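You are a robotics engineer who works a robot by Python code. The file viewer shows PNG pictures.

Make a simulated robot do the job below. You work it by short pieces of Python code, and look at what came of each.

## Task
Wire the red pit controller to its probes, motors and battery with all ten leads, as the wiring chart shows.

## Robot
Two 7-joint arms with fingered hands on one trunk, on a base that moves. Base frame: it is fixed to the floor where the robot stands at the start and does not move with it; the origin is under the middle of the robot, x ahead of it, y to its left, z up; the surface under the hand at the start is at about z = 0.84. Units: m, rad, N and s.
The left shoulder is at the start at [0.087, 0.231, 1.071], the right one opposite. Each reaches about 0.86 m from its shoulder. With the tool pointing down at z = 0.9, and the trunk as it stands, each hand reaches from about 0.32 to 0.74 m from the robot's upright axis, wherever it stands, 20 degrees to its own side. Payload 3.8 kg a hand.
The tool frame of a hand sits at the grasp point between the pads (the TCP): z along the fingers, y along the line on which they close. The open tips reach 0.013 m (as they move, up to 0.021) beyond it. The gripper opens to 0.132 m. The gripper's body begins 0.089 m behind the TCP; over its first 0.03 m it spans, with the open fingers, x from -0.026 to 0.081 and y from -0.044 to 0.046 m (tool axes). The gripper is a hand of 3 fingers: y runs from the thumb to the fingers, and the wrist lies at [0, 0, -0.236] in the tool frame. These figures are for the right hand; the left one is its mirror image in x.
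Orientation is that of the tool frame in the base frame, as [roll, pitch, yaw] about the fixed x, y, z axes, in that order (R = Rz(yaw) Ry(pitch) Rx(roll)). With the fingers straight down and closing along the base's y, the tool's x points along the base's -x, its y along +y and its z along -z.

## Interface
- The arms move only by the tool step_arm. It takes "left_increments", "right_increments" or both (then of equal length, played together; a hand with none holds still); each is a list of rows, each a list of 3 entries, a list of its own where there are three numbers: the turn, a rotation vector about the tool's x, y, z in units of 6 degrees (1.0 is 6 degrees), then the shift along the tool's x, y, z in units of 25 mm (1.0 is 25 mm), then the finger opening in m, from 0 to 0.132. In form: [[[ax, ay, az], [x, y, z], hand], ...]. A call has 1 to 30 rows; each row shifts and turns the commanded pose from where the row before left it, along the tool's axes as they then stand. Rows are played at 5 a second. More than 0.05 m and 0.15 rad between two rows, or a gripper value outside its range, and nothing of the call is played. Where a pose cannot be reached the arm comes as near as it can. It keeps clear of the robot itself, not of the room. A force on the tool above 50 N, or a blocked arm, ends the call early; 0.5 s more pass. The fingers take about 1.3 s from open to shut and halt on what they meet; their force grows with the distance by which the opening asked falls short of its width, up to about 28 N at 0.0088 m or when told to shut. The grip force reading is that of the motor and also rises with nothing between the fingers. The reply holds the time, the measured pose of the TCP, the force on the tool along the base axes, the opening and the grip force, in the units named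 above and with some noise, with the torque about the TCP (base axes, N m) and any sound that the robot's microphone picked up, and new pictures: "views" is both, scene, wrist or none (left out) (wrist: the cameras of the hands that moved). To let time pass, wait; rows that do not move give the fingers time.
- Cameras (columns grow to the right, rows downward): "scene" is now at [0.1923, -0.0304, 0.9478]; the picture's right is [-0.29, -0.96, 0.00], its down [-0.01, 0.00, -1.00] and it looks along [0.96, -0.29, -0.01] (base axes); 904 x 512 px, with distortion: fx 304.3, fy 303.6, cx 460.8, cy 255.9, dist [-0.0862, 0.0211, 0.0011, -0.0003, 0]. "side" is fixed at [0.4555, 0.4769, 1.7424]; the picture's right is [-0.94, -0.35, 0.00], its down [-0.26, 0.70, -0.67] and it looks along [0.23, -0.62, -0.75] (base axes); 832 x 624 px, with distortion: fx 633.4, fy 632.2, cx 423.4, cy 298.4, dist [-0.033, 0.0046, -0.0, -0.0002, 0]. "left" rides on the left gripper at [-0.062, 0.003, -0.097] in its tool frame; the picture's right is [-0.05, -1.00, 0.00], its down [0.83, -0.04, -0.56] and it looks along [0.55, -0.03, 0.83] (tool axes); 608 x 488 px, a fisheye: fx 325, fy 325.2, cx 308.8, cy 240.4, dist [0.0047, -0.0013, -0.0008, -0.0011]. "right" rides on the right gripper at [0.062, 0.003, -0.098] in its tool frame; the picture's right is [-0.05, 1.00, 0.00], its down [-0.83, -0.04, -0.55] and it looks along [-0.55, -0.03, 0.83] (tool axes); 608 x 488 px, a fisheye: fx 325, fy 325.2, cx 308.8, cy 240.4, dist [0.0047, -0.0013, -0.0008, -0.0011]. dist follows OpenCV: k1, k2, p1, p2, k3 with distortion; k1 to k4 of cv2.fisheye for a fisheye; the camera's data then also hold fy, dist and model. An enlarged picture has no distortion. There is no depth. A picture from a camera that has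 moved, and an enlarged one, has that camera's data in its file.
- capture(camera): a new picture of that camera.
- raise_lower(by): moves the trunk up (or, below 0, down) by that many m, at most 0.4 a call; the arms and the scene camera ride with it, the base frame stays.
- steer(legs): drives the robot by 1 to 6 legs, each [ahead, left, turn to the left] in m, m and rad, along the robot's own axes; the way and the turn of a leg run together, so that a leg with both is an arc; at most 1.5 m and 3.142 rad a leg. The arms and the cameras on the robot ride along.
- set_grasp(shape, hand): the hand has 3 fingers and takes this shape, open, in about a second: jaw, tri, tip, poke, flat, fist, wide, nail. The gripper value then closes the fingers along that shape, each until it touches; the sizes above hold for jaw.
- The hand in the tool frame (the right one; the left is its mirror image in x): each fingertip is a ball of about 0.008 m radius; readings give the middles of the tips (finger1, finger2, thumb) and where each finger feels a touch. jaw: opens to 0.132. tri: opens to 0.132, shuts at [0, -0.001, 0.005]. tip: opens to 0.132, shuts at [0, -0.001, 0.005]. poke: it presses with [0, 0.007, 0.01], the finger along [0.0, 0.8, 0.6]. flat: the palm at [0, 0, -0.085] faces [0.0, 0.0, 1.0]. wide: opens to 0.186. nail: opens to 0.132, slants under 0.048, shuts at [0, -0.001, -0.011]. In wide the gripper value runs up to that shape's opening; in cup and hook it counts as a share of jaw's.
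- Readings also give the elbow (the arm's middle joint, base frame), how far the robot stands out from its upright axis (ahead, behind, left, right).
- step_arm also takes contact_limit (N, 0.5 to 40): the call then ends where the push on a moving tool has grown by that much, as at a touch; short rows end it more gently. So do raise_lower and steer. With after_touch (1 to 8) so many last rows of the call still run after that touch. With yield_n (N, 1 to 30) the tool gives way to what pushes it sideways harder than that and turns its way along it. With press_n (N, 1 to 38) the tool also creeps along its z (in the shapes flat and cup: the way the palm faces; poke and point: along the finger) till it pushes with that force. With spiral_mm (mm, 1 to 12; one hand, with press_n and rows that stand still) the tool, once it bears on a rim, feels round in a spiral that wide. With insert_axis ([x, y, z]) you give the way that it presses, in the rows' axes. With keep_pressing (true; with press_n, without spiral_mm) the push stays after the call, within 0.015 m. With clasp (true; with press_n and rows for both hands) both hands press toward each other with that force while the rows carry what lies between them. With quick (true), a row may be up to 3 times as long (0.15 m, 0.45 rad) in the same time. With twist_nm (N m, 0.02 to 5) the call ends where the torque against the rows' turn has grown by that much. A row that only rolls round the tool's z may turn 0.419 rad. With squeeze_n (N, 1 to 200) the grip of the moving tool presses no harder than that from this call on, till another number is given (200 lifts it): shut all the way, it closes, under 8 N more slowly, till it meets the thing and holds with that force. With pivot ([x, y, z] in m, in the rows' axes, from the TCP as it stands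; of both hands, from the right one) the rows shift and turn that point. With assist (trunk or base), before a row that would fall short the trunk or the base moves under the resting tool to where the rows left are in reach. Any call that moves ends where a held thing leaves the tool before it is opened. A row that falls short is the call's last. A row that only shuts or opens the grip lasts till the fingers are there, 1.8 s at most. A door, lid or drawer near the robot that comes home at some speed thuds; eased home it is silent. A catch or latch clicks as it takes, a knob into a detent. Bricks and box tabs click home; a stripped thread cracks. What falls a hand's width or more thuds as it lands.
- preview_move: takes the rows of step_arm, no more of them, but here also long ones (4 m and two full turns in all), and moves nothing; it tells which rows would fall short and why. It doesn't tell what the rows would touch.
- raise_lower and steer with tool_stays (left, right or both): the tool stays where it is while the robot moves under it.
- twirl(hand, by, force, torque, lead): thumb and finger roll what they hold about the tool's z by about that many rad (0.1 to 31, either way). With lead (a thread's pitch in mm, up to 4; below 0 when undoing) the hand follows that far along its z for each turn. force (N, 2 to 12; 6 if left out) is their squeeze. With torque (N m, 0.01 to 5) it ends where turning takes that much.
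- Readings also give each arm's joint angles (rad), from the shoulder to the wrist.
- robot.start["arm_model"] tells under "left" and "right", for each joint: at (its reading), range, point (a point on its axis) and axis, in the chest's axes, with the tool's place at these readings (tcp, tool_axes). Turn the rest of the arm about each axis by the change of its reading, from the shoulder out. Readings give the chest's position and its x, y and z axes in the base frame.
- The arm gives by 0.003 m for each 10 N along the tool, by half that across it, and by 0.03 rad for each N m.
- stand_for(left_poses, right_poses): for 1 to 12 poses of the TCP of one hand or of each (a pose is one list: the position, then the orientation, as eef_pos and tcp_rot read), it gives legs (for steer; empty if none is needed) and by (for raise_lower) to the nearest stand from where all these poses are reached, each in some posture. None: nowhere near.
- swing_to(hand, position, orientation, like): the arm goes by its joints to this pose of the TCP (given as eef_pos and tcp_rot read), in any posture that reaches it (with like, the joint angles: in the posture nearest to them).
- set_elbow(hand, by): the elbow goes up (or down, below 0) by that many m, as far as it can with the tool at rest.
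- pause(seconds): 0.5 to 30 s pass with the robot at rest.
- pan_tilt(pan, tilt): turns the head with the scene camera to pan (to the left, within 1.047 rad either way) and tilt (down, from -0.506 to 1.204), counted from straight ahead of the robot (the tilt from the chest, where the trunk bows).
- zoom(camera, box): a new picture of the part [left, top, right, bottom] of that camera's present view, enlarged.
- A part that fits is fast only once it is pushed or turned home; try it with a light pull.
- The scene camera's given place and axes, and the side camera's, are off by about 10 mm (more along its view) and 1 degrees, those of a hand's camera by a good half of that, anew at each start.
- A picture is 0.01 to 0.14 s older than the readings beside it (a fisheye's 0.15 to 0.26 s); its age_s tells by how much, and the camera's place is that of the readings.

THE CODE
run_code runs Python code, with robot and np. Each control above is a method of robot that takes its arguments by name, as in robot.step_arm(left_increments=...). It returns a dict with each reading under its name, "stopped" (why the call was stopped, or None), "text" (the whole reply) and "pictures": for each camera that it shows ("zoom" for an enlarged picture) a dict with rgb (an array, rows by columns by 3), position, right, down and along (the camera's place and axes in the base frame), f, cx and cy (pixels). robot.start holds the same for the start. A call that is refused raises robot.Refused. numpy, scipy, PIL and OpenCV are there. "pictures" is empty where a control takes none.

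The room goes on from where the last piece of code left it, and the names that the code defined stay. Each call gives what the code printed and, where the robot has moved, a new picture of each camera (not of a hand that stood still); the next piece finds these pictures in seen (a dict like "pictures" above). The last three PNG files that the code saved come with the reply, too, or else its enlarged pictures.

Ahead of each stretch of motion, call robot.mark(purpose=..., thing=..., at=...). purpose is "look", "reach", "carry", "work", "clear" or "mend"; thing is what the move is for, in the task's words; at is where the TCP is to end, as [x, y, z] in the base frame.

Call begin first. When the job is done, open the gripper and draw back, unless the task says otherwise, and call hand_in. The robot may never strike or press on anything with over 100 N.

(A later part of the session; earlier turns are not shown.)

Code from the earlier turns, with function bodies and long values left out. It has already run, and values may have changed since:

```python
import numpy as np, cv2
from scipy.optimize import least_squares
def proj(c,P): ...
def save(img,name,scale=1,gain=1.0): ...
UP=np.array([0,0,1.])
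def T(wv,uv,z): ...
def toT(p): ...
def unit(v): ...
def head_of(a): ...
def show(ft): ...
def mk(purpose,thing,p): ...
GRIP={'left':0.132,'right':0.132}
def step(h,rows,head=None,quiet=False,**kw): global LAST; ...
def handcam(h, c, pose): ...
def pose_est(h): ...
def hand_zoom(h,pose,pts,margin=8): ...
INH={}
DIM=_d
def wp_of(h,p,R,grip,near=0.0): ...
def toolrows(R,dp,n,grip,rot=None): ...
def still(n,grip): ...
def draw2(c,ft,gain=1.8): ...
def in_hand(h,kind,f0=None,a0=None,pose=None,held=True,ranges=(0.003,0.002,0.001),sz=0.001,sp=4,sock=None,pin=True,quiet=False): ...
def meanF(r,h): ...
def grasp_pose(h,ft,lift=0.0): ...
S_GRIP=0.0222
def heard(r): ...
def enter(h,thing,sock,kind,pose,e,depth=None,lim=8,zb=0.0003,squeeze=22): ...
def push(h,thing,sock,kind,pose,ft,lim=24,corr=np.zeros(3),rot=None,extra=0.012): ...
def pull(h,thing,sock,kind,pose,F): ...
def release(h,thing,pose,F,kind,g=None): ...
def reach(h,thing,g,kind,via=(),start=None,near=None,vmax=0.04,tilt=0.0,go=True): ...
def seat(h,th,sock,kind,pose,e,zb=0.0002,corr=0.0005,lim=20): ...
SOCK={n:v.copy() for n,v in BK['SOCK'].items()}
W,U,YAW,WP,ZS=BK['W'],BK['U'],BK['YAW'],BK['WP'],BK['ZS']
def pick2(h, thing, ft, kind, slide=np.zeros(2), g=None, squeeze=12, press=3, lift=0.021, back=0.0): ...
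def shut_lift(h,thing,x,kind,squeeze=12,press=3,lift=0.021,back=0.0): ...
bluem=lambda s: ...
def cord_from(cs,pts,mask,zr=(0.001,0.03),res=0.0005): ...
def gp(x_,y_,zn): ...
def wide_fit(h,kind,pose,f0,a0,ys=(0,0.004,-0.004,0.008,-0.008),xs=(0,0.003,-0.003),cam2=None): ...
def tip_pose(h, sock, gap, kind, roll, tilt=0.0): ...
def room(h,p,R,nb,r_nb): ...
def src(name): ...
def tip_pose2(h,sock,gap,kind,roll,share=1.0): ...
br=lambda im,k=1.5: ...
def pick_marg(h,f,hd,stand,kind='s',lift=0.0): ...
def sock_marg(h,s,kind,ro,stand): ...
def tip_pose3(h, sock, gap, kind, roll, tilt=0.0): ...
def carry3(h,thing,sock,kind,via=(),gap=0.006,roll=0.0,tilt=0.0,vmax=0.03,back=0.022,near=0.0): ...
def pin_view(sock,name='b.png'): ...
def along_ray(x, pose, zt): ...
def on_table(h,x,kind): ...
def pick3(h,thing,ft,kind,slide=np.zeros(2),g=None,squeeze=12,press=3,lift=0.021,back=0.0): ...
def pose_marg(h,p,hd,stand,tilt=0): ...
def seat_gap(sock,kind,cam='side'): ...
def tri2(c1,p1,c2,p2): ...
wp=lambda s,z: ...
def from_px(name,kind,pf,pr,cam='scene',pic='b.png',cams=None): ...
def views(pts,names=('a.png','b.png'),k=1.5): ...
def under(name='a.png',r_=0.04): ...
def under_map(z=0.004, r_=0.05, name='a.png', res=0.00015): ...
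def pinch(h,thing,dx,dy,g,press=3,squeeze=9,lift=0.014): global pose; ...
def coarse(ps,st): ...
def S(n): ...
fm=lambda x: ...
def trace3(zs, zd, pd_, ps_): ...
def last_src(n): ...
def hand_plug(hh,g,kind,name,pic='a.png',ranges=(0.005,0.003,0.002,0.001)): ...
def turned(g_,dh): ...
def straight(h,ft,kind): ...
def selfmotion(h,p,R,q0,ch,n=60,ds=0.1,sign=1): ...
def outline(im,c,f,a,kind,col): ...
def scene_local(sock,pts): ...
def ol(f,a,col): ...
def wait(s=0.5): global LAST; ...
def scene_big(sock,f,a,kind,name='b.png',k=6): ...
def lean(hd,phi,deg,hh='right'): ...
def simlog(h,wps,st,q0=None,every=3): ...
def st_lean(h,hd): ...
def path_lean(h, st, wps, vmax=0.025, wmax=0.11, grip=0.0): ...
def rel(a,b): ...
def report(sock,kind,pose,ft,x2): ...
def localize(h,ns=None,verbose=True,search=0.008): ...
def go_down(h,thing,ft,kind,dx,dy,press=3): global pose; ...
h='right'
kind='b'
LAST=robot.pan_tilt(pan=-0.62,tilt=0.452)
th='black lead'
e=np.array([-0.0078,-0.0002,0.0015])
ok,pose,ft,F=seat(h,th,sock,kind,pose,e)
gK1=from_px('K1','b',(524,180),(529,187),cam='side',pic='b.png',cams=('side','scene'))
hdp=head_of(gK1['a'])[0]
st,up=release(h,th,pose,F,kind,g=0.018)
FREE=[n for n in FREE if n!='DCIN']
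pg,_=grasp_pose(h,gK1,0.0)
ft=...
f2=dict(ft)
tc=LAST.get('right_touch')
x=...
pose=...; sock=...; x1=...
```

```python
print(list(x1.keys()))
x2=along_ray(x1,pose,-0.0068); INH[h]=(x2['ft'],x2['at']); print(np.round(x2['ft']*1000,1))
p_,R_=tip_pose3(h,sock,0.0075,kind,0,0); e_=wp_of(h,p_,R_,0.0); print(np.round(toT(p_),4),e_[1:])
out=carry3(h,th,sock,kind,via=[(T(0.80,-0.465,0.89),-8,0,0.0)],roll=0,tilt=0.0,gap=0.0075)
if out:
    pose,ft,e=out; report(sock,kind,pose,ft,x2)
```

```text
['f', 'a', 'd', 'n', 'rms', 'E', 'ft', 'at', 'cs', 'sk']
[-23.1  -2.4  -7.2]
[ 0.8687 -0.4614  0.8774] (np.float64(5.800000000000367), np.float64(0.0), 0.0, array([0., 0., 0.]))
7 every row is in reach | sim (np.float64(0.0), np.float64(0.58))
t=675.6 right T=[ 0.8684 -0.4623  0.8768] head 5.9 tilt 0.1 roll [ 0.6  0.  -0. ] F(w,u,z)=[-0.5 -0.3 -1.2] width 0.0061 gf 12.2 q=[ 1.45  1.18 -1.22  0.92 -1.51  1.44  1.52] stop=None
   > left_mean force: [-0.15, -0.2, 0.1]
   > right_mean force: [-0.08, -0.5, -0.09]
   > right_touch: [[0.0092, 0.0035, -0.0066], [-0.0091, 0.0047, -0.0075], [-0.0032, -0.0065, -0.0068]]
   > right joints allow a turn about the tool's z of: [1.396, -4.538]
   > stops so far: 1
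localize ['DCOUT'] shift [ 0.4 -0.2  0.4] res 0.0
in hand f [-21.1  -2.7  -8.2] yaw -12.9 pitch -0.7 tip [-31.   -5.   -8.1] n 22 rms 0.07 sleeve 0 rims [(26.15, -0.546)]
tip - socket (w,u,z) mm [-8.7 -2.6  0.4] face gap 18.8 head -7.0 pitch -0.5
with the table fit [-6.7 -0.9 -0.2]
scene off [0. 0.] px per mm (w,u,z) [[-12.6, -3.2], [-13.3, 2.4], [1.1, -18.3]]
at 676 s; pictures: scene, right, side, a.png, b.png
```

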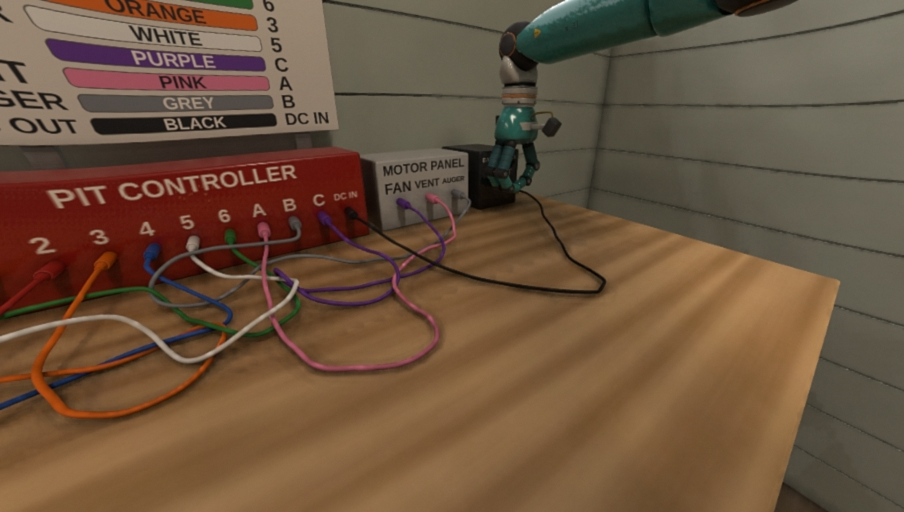

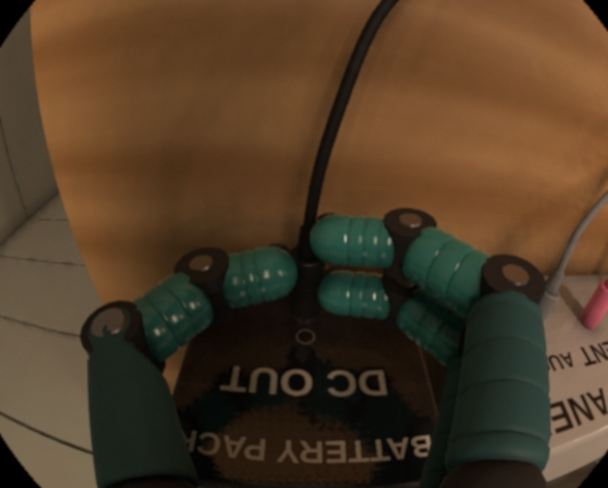

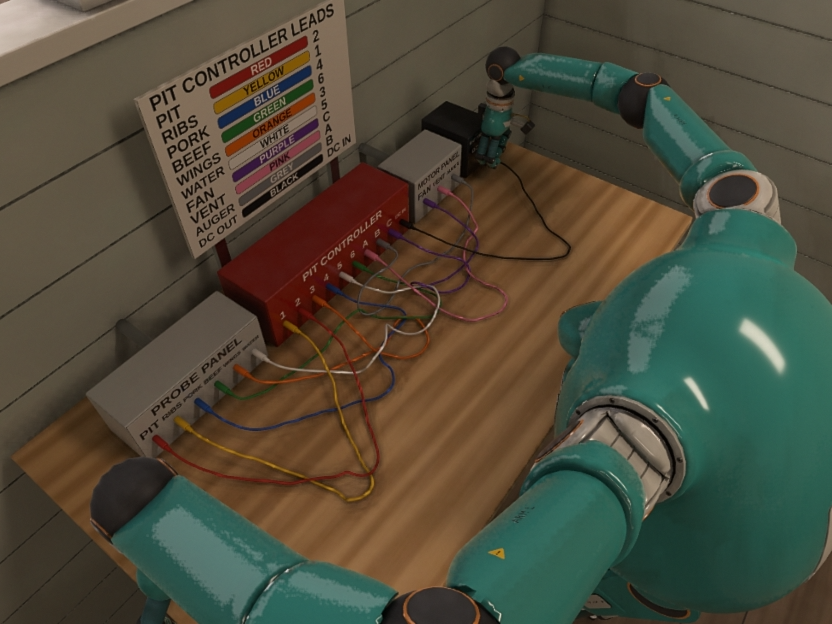

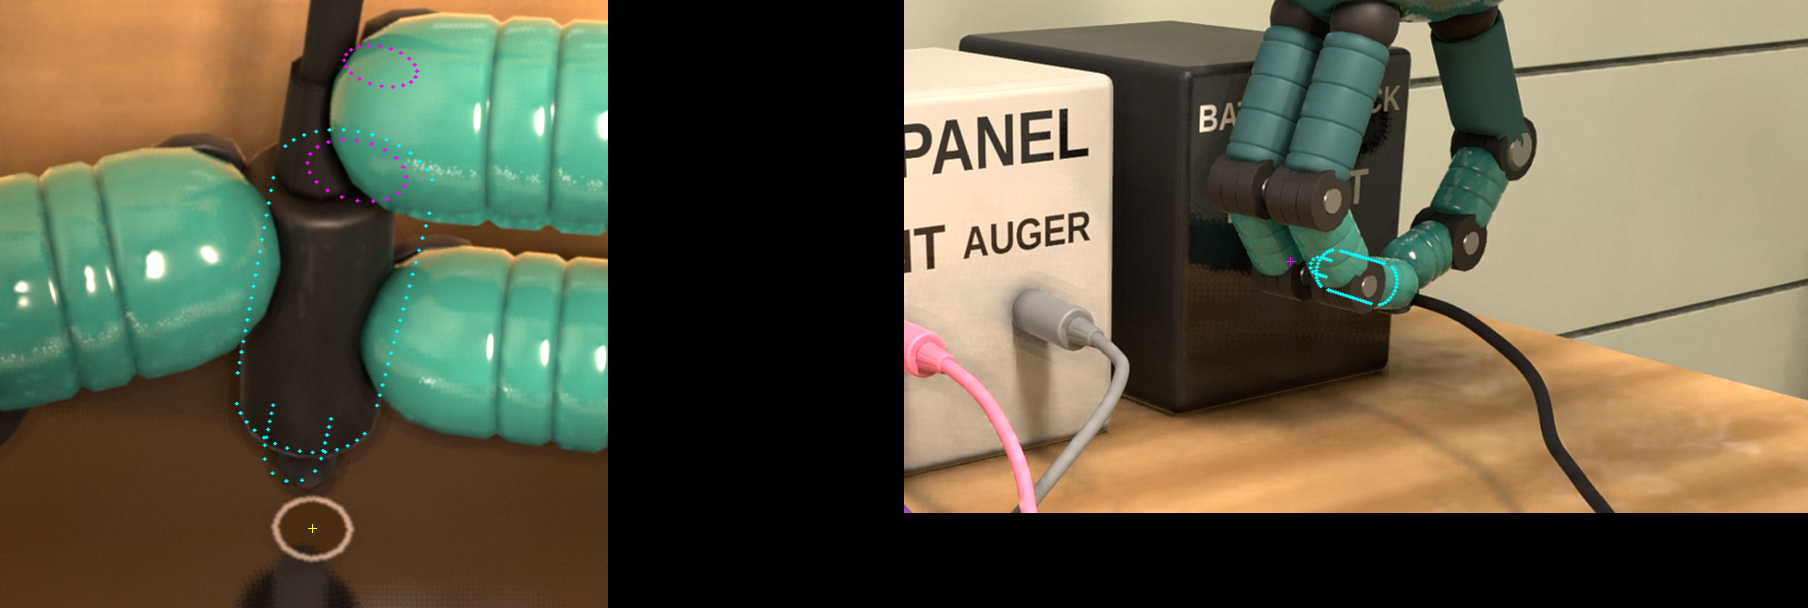

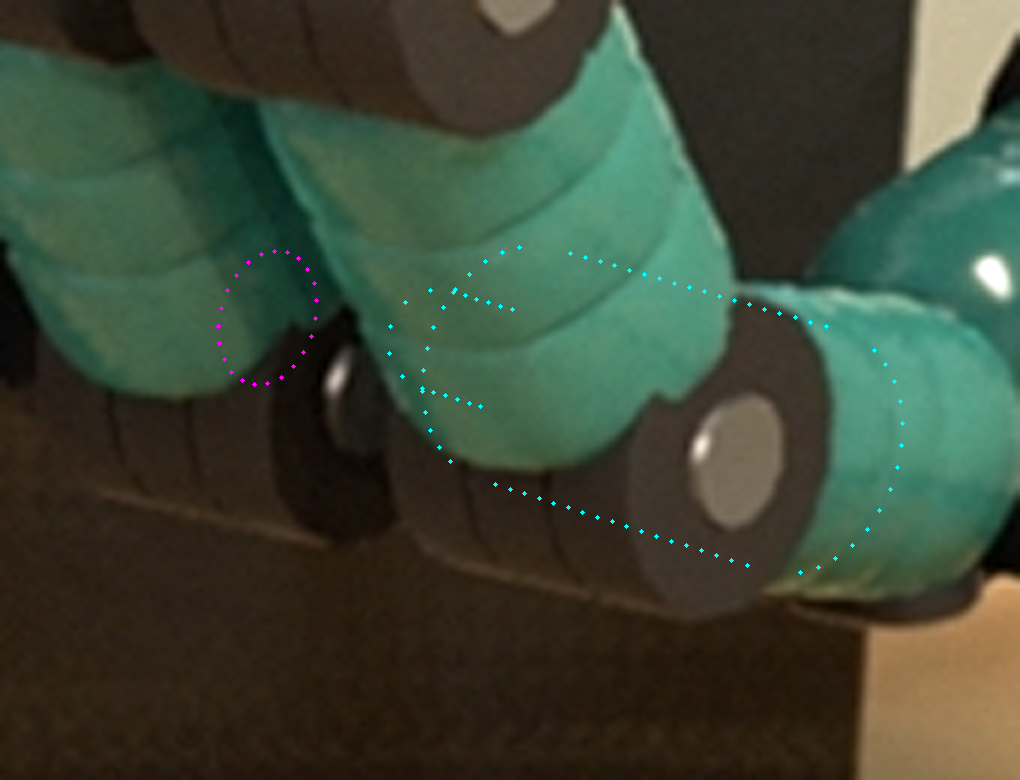

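```python
import cv2
from PIL import Image
zs=[robot.zoom(camera='right',box=[262,215,362,395])['pictures']['zoom'] for _ in range(4)]
z=zs[0]; print(z['rgb'].shape,z['f'],z['cx'],z['cy'])
im=np.mean([q['rgb'].astype(float) for q in zs],0)
g=np.clip((im/110.)**0.75*255,0,255).astype(np.uint8)
g=cv2.resize(g,None,fx=2,fy=2,interpolation=cv2.INTER_CUBIC)
Image.fromarray(g).save('a.png')
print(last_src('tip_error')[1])
print(DIM['b'])
```

```text
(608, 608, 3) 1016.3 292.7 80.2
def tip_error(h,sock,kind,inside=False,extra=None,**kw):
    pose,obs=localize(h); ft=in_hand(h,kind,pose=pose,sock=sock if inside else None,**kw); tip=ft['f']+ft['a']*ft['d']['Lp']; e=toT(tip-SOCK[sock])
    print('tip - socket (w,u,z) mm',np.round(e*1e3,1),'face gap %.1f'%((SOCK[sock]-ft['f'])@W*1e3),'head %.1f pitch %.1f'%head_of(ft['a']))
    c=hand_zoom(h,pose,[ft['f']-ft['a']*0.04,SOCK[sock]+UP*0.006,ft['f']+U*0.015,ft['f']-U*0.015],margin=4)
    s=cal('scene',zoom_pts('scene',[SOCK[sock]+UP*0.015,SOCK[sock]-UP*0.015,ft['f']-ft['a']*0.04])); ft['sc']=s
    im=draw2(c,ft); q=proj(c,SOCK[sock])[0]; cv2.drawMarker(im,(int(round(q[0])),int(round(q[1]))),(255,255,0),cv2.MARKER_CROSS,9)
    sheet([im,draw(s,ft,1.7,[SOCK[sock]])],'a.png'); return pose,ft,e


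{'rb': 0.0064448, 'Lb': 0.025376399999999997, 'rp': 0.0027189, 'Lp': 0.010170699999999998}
at 676 s; pictures: a.png
```

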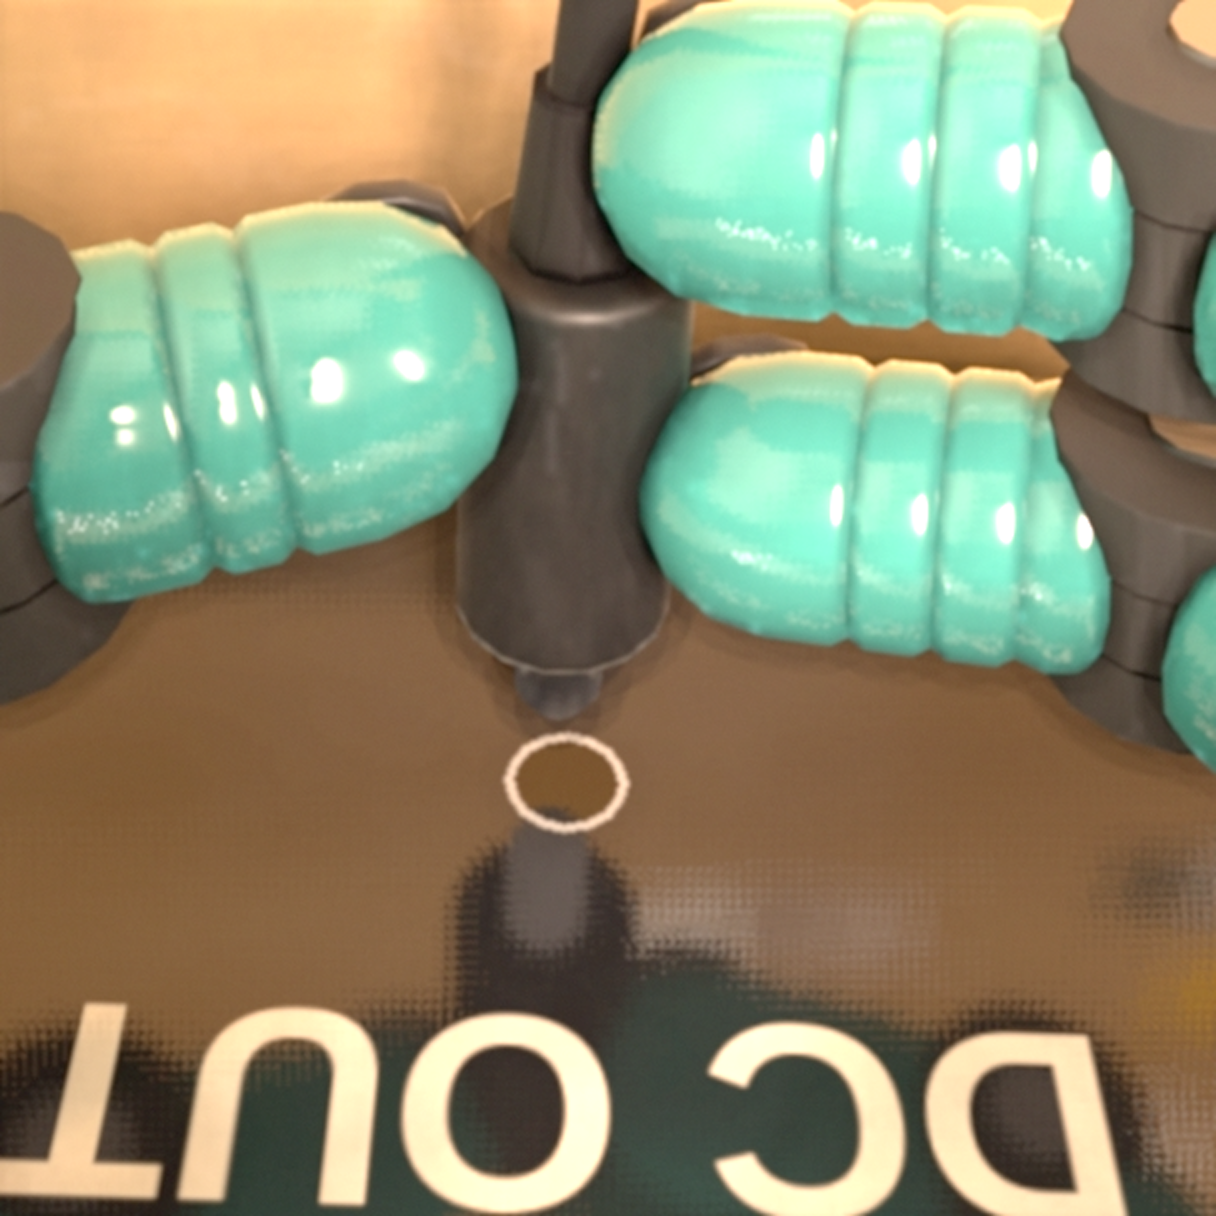

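```python
from scipy.spatial import ConvexHull
cz=handcam(h,z,pose); S=SOCK[sock]; d=DIM['b']
print('socket px',proj(cz,S)[0]*2+0.5)
def circ(c0,a,r,n=120):
    e1=unit(np.cross(a,UP)); e2=np.cross(a,e1); t=np.linspace(0,2*np.pi,n,endpoint=False)
    return c0+r*(np.cos(t)[:,None]*e1+np.sin(t)[:,None]*e2)
def mir(P): return P-2*(((P-S)@W)[:,None])*W
def px(P): return proj(cz,P)*2+0.5
def hd_(uv,q):
    H=ConvexHull(uv); return (np.array(q,float)@H.equations[:,:2].T+H.equations[:,2]).max(1)
bodyq=[(458,603),(467,627),(490,650),(520,667),(560,673),(600,668),(635,650),(660,625),(668,602),(458,520),(457,570),(692,320),(691,370)]
pinq=[(517,678),(519,695),(601,678),(599,692)]
mbodyq=[(457,900),(457,960),(480,858),(635,900),(618,862),(637,930)]
mpinq=[(505,890),(506,860),(588,890),(587,860),(545,952)]
def parts(f,a):
    B=np.vstack([circ(f,a,d['rb']),circ(f-a*d['Lb'],a,d['rb'])]); P=np.vstack([circ(f,a,d['rp']),circ(f+a*(d['Lp']-0.0015),a,d['rp']),circ(f+a*d['Lp'],a,d['rp']*0.6)]); return B,P
f0=pose[0]+pose[1]@x2['ft']; a0=pose[1]@x2['at']
def un(x): return f0+T(*x[:3]),unit(a0+U*x[3]+UP*x[4])
def rs(x,usem=True):
    f,a=un(x); B,P=parts(f,a)
    r=list(hd_(px(B),bodyq)/1.5)+list(hd_(px(P),pinq)/2)
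    if usem: r+=list(hd_(px(mir(B)),mbodyq)/5)+list(hd_(px(mir(P)),mpinq)/4)
    r+=[(np.degrees(x[4]))/2.0,np.degrees(x[3])/4]
    return np.array(r)
for usem in (False,True):
    s=least_squares(rs,np.zeros(5),x_scale=[1e-3]*3+[.02]*2,args=(usem,),diff_step=None); f,a=un(s.x)
    print(usem,'ft',np.round((f-pose[0])@pose[1]*1e3,1),'tip-sock',np.round(toT(f+a*d['Lp']-S)*1e3,1),'head/pitch',np.round(head_of(a),1),'res',np.round(s.fun,1))
im=g.copy(); B,P=parts(f,a)
for Q,col in((B,(0,255,255)),(P,(255,0,255)),(mir(B),(0,255,0)),(mir(P),(255,255,0))):
    for u in px(Q)[::3]: cv2.circle(im,(int(round(u[0])),int(round(u[1]))),1,col,-1)
u=px(S[None])[0]; cv2.drawMarker(im,(int(u[0]),int(u[1])),(255,255,255),cv2.MARKER_CROSS,12)
Image.fromarray(im[150:1100,300:850]).save('a.png')
```

```text
socket px [566.2983 781.1731]
False ft [-23.9  -2.5  -6.2] tip-sock [-5.8 -0.8 -1.7] head/pitch [ 0.3 -1.2] res [ 0.1  0.6  0.2  1.1  0.1 -0.3 -1.4 -0.1  0.4 -0.5  0.  -0.9  1.5 -0.8 -0.7 -0.1 -0.4 -1.5  0. ]
True ft [-23.9  -2.5  -6.3] tip-sock [-5.9 -0.8 -1.5] head/pitch [ 0.2 -0.8] res [ 0.   0.6  0.2  1.1  0.2 -0.2 -1.4 -0.3  0.3 -0.4  0.  -0.9  1.4 -0.8 -0.9 -0.2 -0.6 -0.5 -1.   0.3  0.1  1.2  0.2  0.5  0.6  0.5 -0.3  0.9 -1.3  0. ]
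at 676 s; pictures: a.png
```

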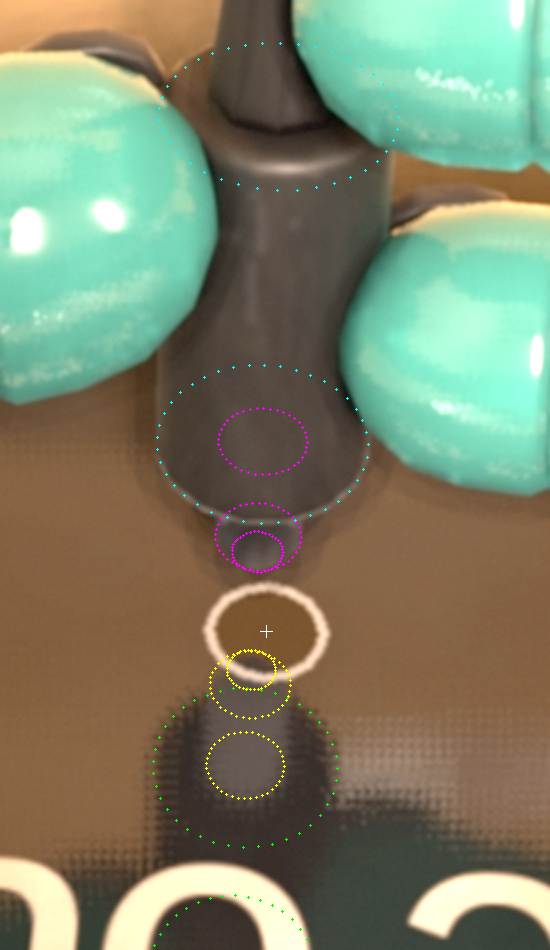

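```python
INH[h]=((f-pose[0])@pose[1],a@pose[1]); INH0=INH[h]
e=toT(f+a*d['Lp']-S); pose_before=pose
pose,ft,e,F=enter(h,th,sock,kind,pose,e,zb=0.0002,squeeze=12)
print(np.round(toT(pose[0]),4))
fr=pose[0]+pose[1]@INH0[0]; print('rigid estimate: face - socket',np.round(toT(fr-S)*1e3,1))
zs=[robot.zoom(camera='right',box=[262,215,362,395])['pictures']['zoom'] for _ in range(3)]
z=zs[0]; im=np.mean([q['rgb'].astype(float) for q in zs],0)
g=cv2.resize(np.clip((im/110.)**0.75*255,0,255).astype(np.uint8),None,fx=2,fy=2,interpolation=cv2.INTER_CUBIC)
cz=handcam(h,z,pose); im=g.copy(); B,P=parts(fr,pose[1]@INH0[1])
for Q,col in((B,(0,255,255)),(mir(B),(0,255,0))):
    for u in px(Q)[::3]: cv2.circle(im,(int(round(u[0])),int(round(u[1]))),1,col,-1)
Image.fromarray(im).save('b.png')
```

```text
entered: F [-4.4 -0.1 -0.7] tq [-0.   -0.03  0.05] gf 11.7 [] 
localize [] shift [0. 0. 0.] res 0.0
(last shift kept)
in hand f [-23.1  -2.1  -5.7] yaw -4.6 pitch -0.3 tip [-33.2  -2.9  -5.7] n 15 rms 0.06 sleeve 5 rims [(26.2, -0.727)]
tip - socket (w,u,z) mm [3.1 0.3 0. ] face gap 7.1 head 1.2 pitch -0.4
[ 0.8793 -0.4618  0.8792]
rigid estimate: face - socket [-6.2 -0.3  0.7]
at 677 s; pictures: scene, right, side, a.png, b.png
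```

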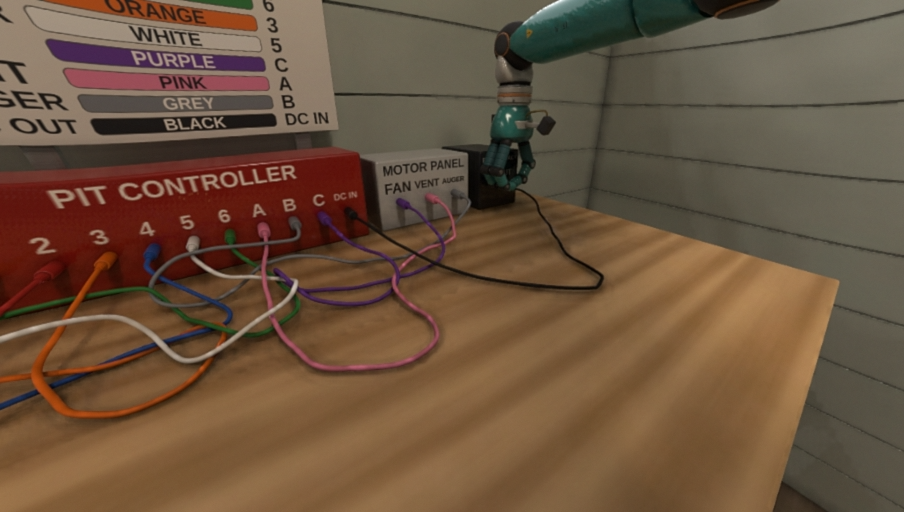

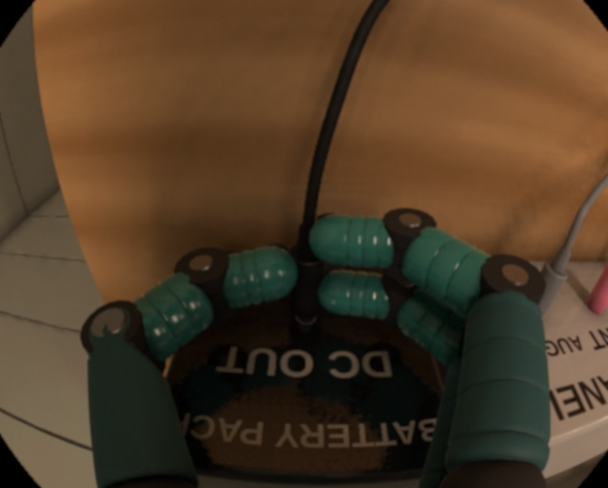

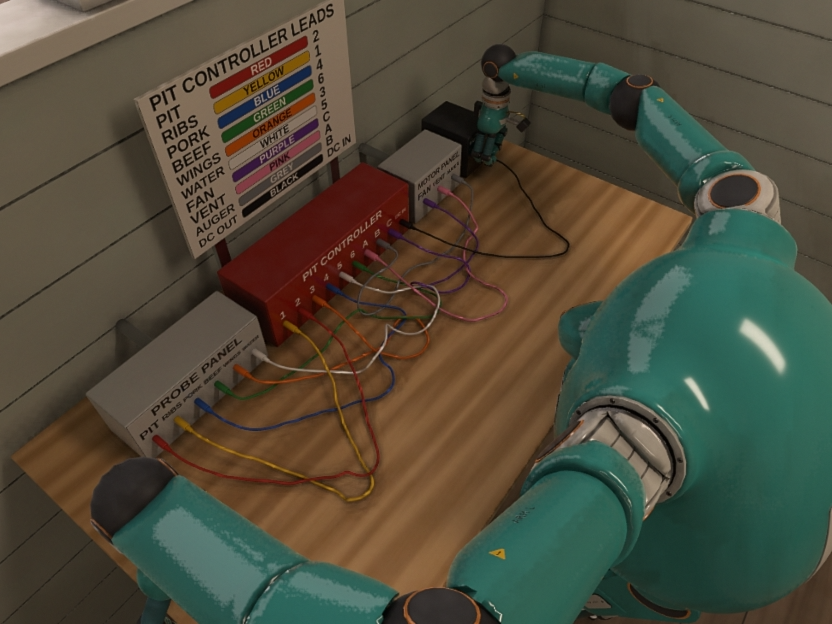

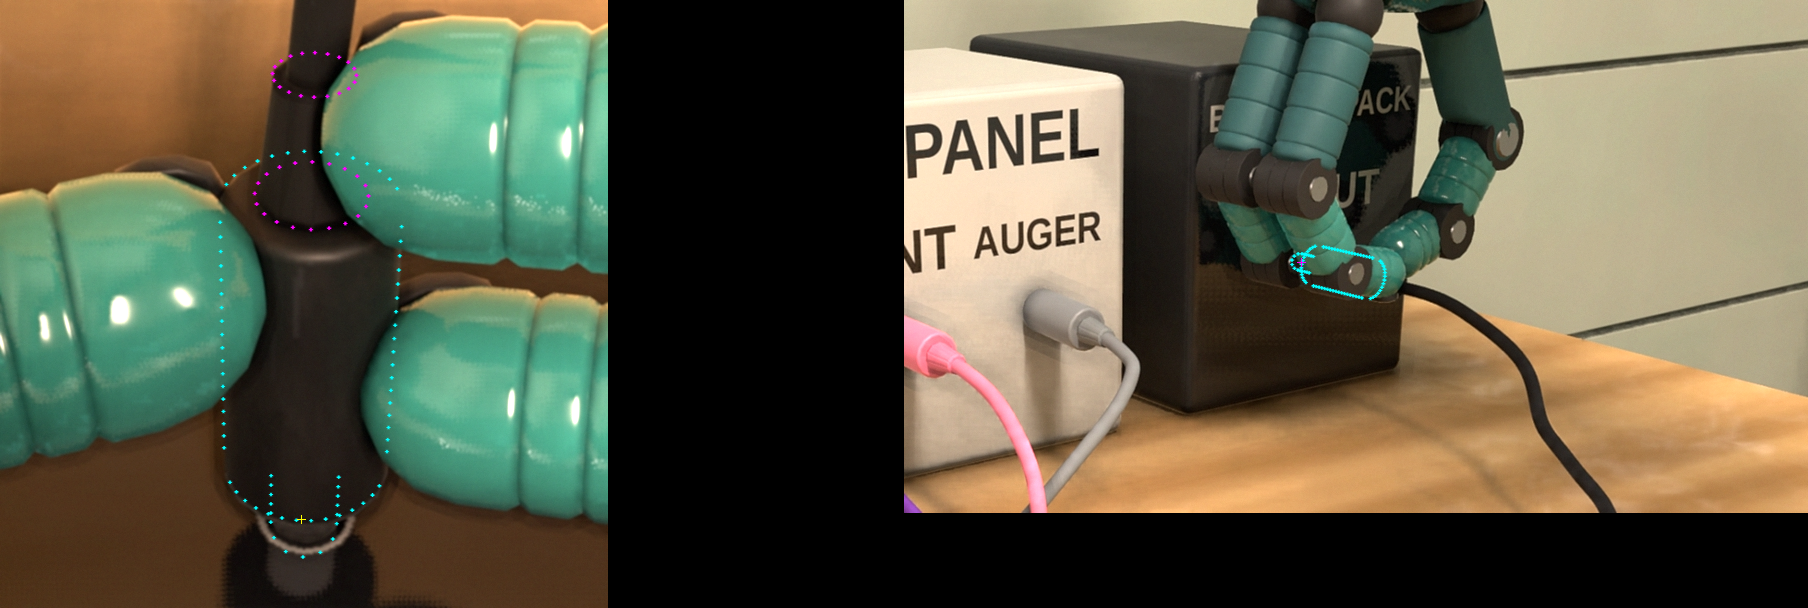

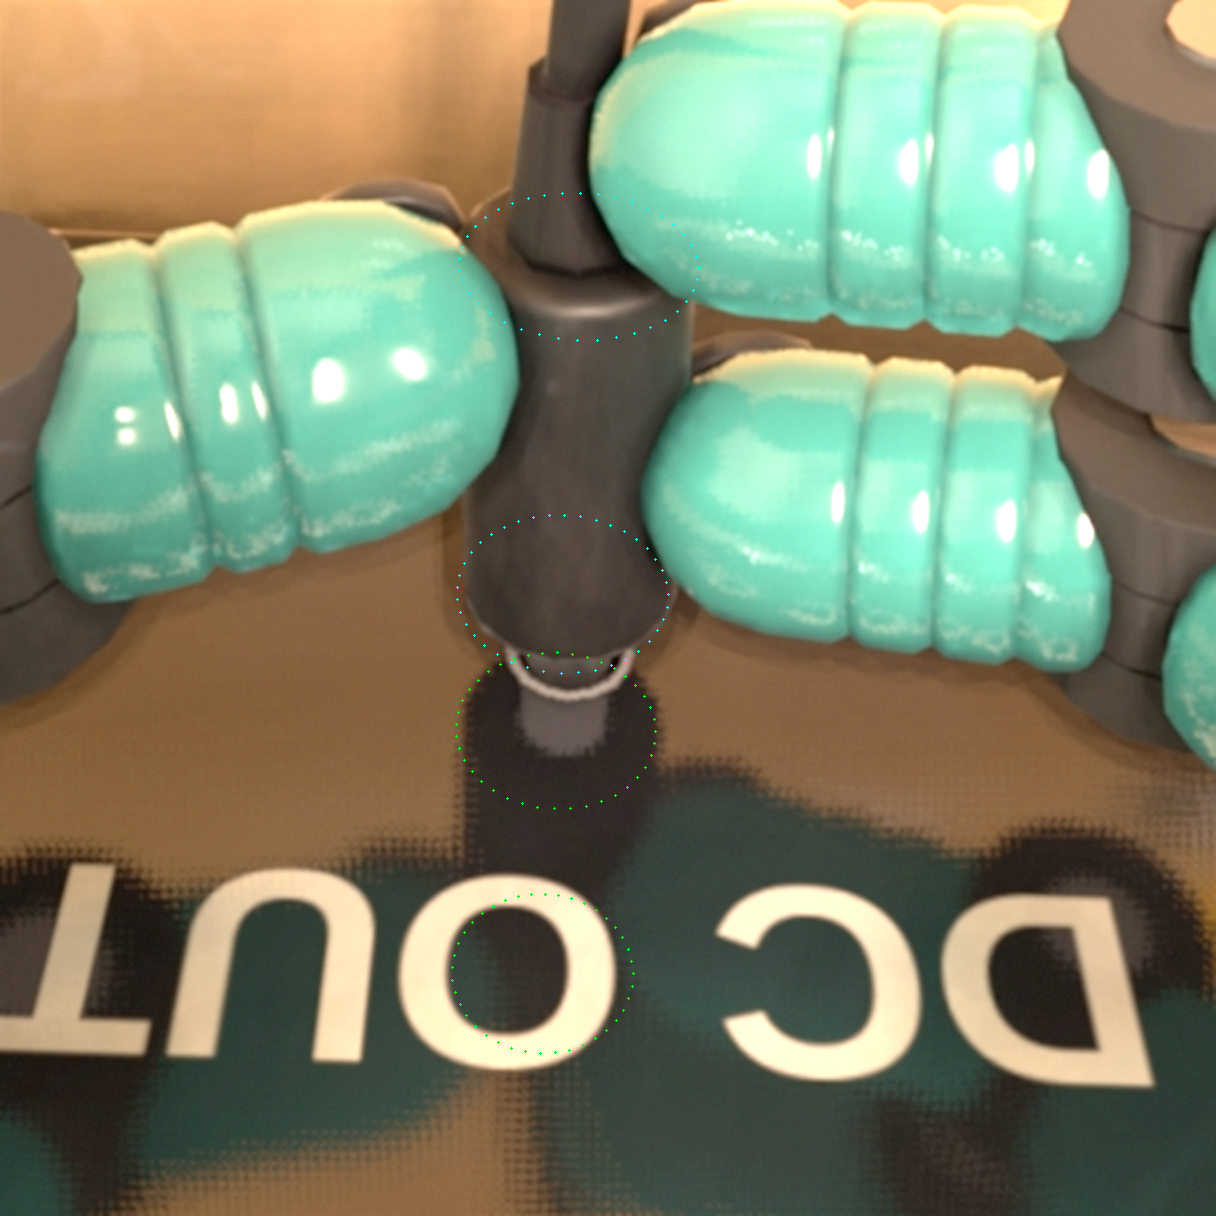

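```python
pose,ft,F,hd=push(h,th,sock,kind,pose,ft,lim=20,squeeze=16)
print(np.round(toT(pose[0]),4))
def bright():
    zs=[robot.zoom(camera='right',box=[262,215,362,395])['pictures']['zoom'] for _ in range(3)]
    im=np.mean([q['rgb'].astype(float) for q in zs],0)
    g=cv2.resize(np.clip((im/110.)**0.75*255,0,255).astype(np.uint8),None,fx=1.5,fy=1.5,interpolation=cv2.INTER_CUBIC)
    Image.fromarray(g).save('b.png')
bright()
```

```text
pushed: F [-25.    3.8   2.3] tq [-0.   -0.09 -0.03] gf 16.0 ['heard: snap'] stopped in row 11 (right hand): the force on the tool change [[0.0093, 0.0036, -0.0066], [-0.0106, 0.0052, -0.0071], [-0.0035, -0.0058, -0.0057]]
localize [] shift [0. 0. 0.] res 0.0
(last shift kept)
in hand f [-19.   -1.3  -6.9] yaw -4.1 pitch 2.8 tip [-29.2  -2.   -7.4] n 11 rms 0.13 sleeve 5 rims [(26.2, -0.901), (36.0, -0.032)]
tip - socket (w,u,z) mm [9.1 0.6 0.3] face gap 1.1 head 1.6 pitch 2.3
[ 0.8894 -0.4618  0.8779]
at 680 s; pictures: scene, right, side, a.png, b.png
```

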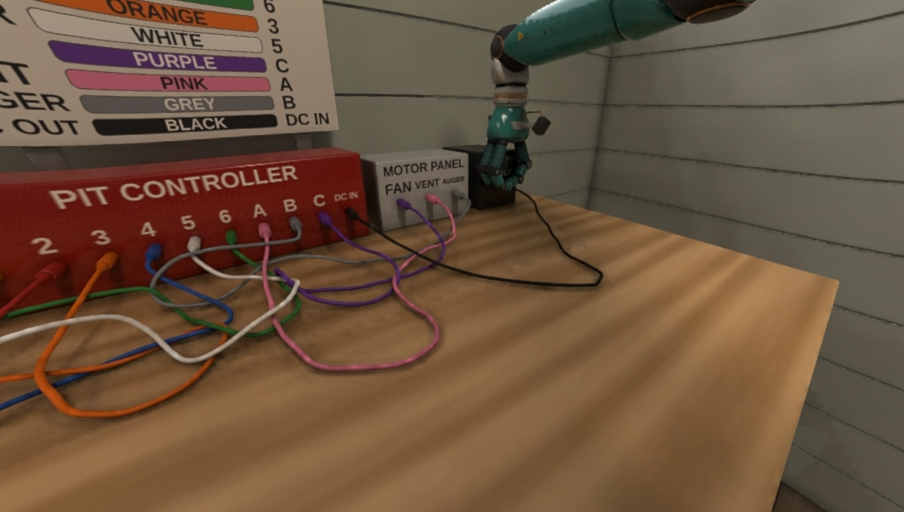

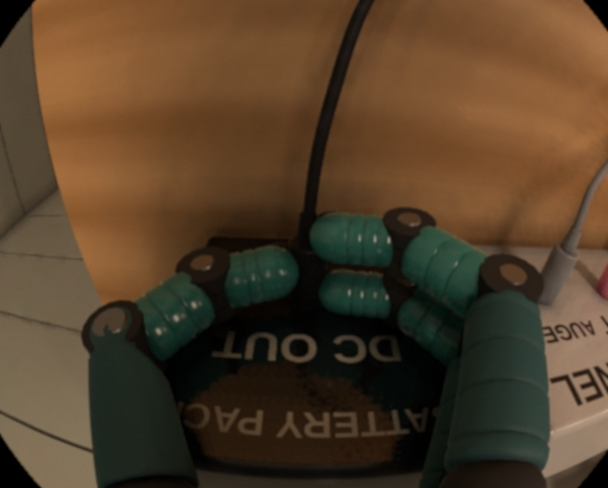

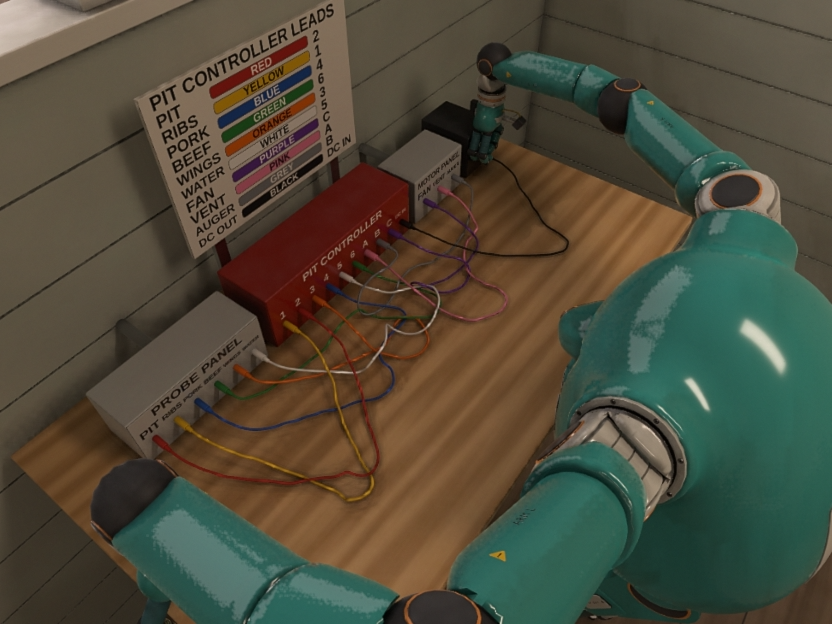

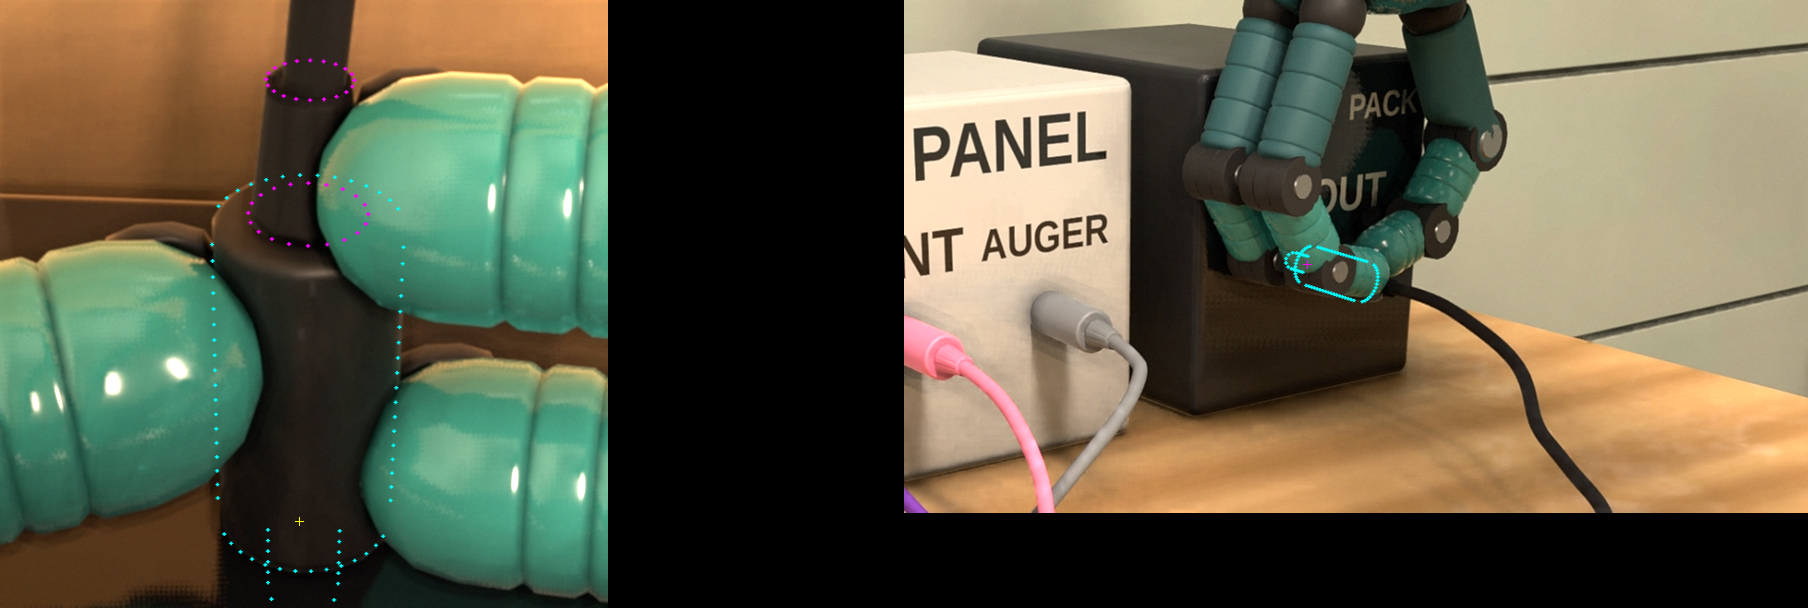

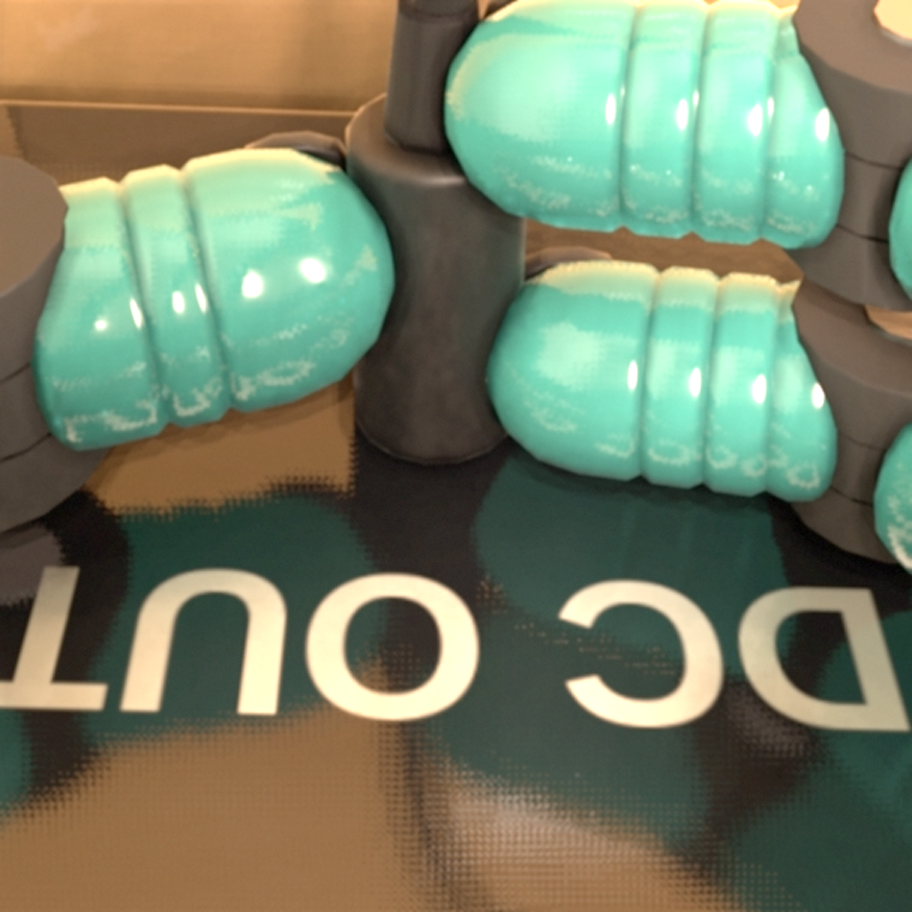

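```python
ok,pose,F=pull(h,th,sock,kind,pose,F); print(ok,np.round(F,1),np.round(toT(pose[0]),4)); bright()
```

```text
pull F [ 2.7 -0.7  0.3] gap 10.6 ['heard: pop']
False [ 2.7 -0.7  0.3] [ 0.8798 -0.4615  0.8772]
at 681 s; pictures: scene, right, side, b.png
```

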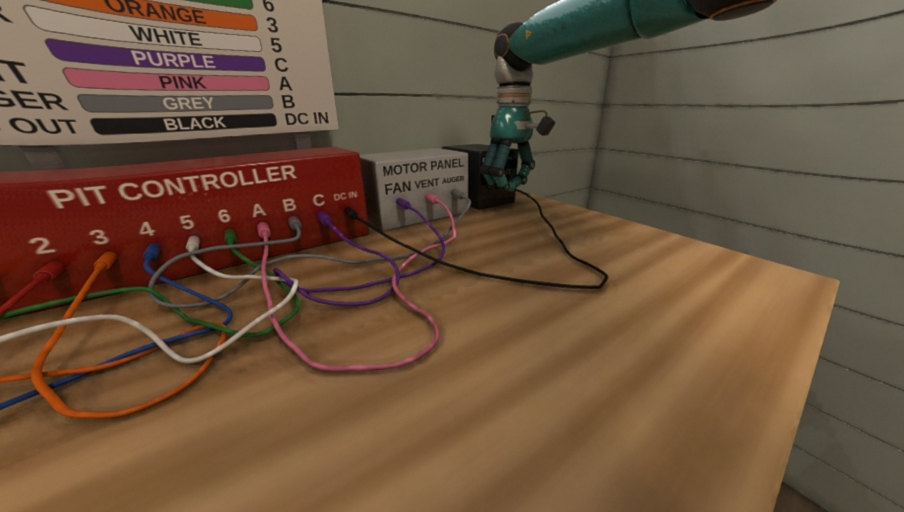

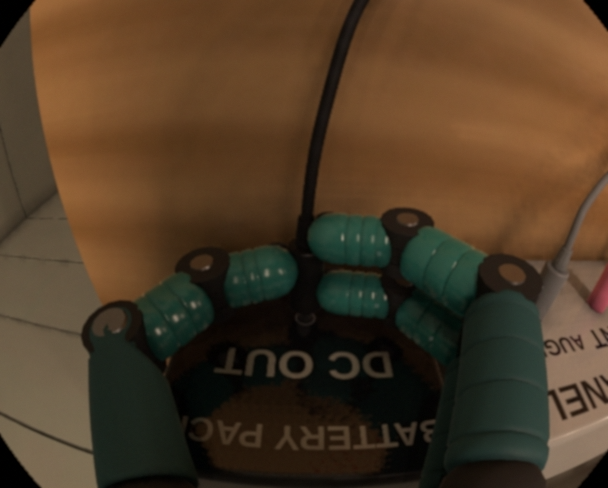

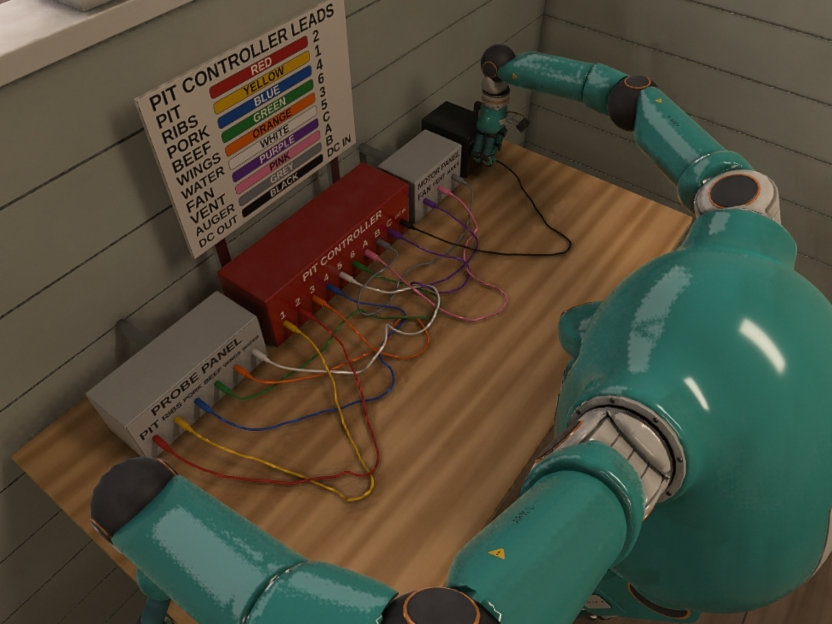

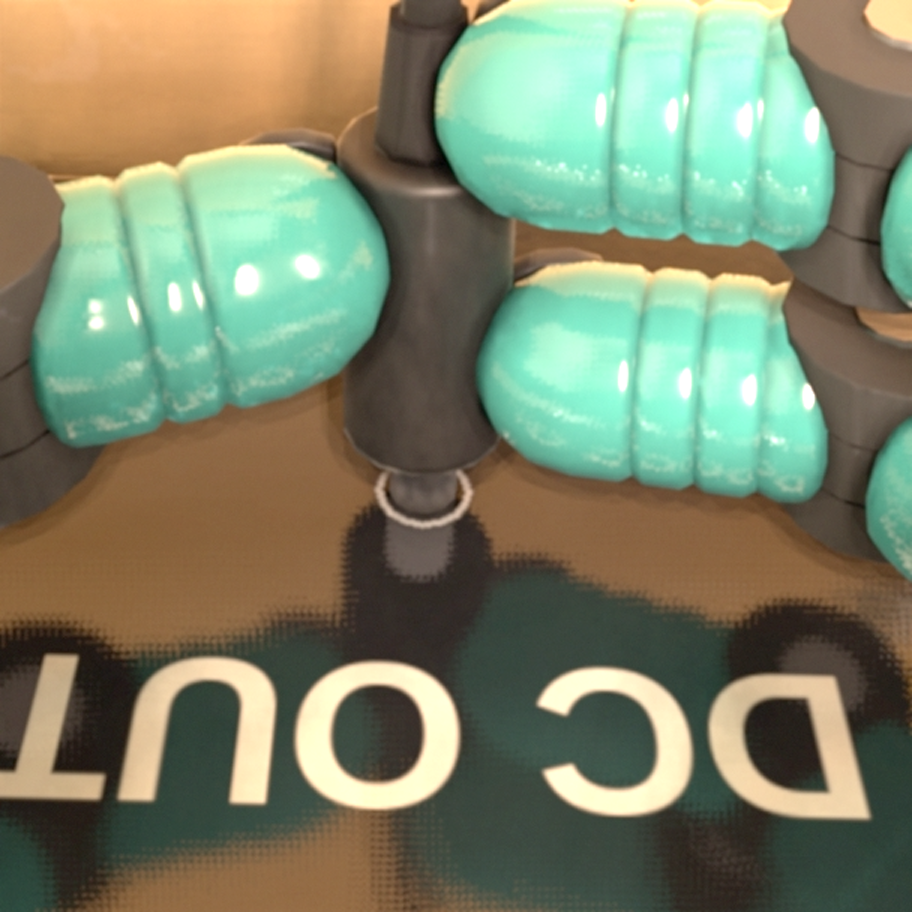

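```python
R=pose[1]; mk('mend',th+', clear of '+sock,pose[0]-W*0.0045)
r=step(h,toolrows(R,-W*0.0045,2,0)+still(3,0),quiet=True); print(np.round(meanF(r,h),1),heard(r),r.get(h+'_touch'),r[h+'_width'],r[h+'_gripper_force'])
pose,obs=localize(h); print(np.round(toT(pose[0]),4))
zs=[robot.zoom(camera='right',box=[262,215,362,395])['pictures']['zoom'] for _ in range(4)]
z=zs[0]; im=np.mean([q['rgb'].astype(float) for q in zs],0)
g=cv2.resize(np.clip((im/110.)**0.75*255,0,255).astype(np.uint8),None,fx=2,fy=2,interpolation=cv2.INTER_CUBIC)
cz=handcam(h,z,pose); print(px(S[None])); Image.fromarray(g).save('a.png')
```

```text
[-0.1  0.   0. ] [] [[0.0097, 0.0032, -0.0063], [-0.0099, 0.0058, -0.0066], [-0.0027, -0.007, -0.0054]] 0.0036 15.8
localize ['DCOUT'] shift [0.4 0.  0.5] res 0.0
[ 0.8754 -0.4622  0.8774]
[[568.7658 719.4445]]
at 682 s; pictures: scene, right, side, a.png
```

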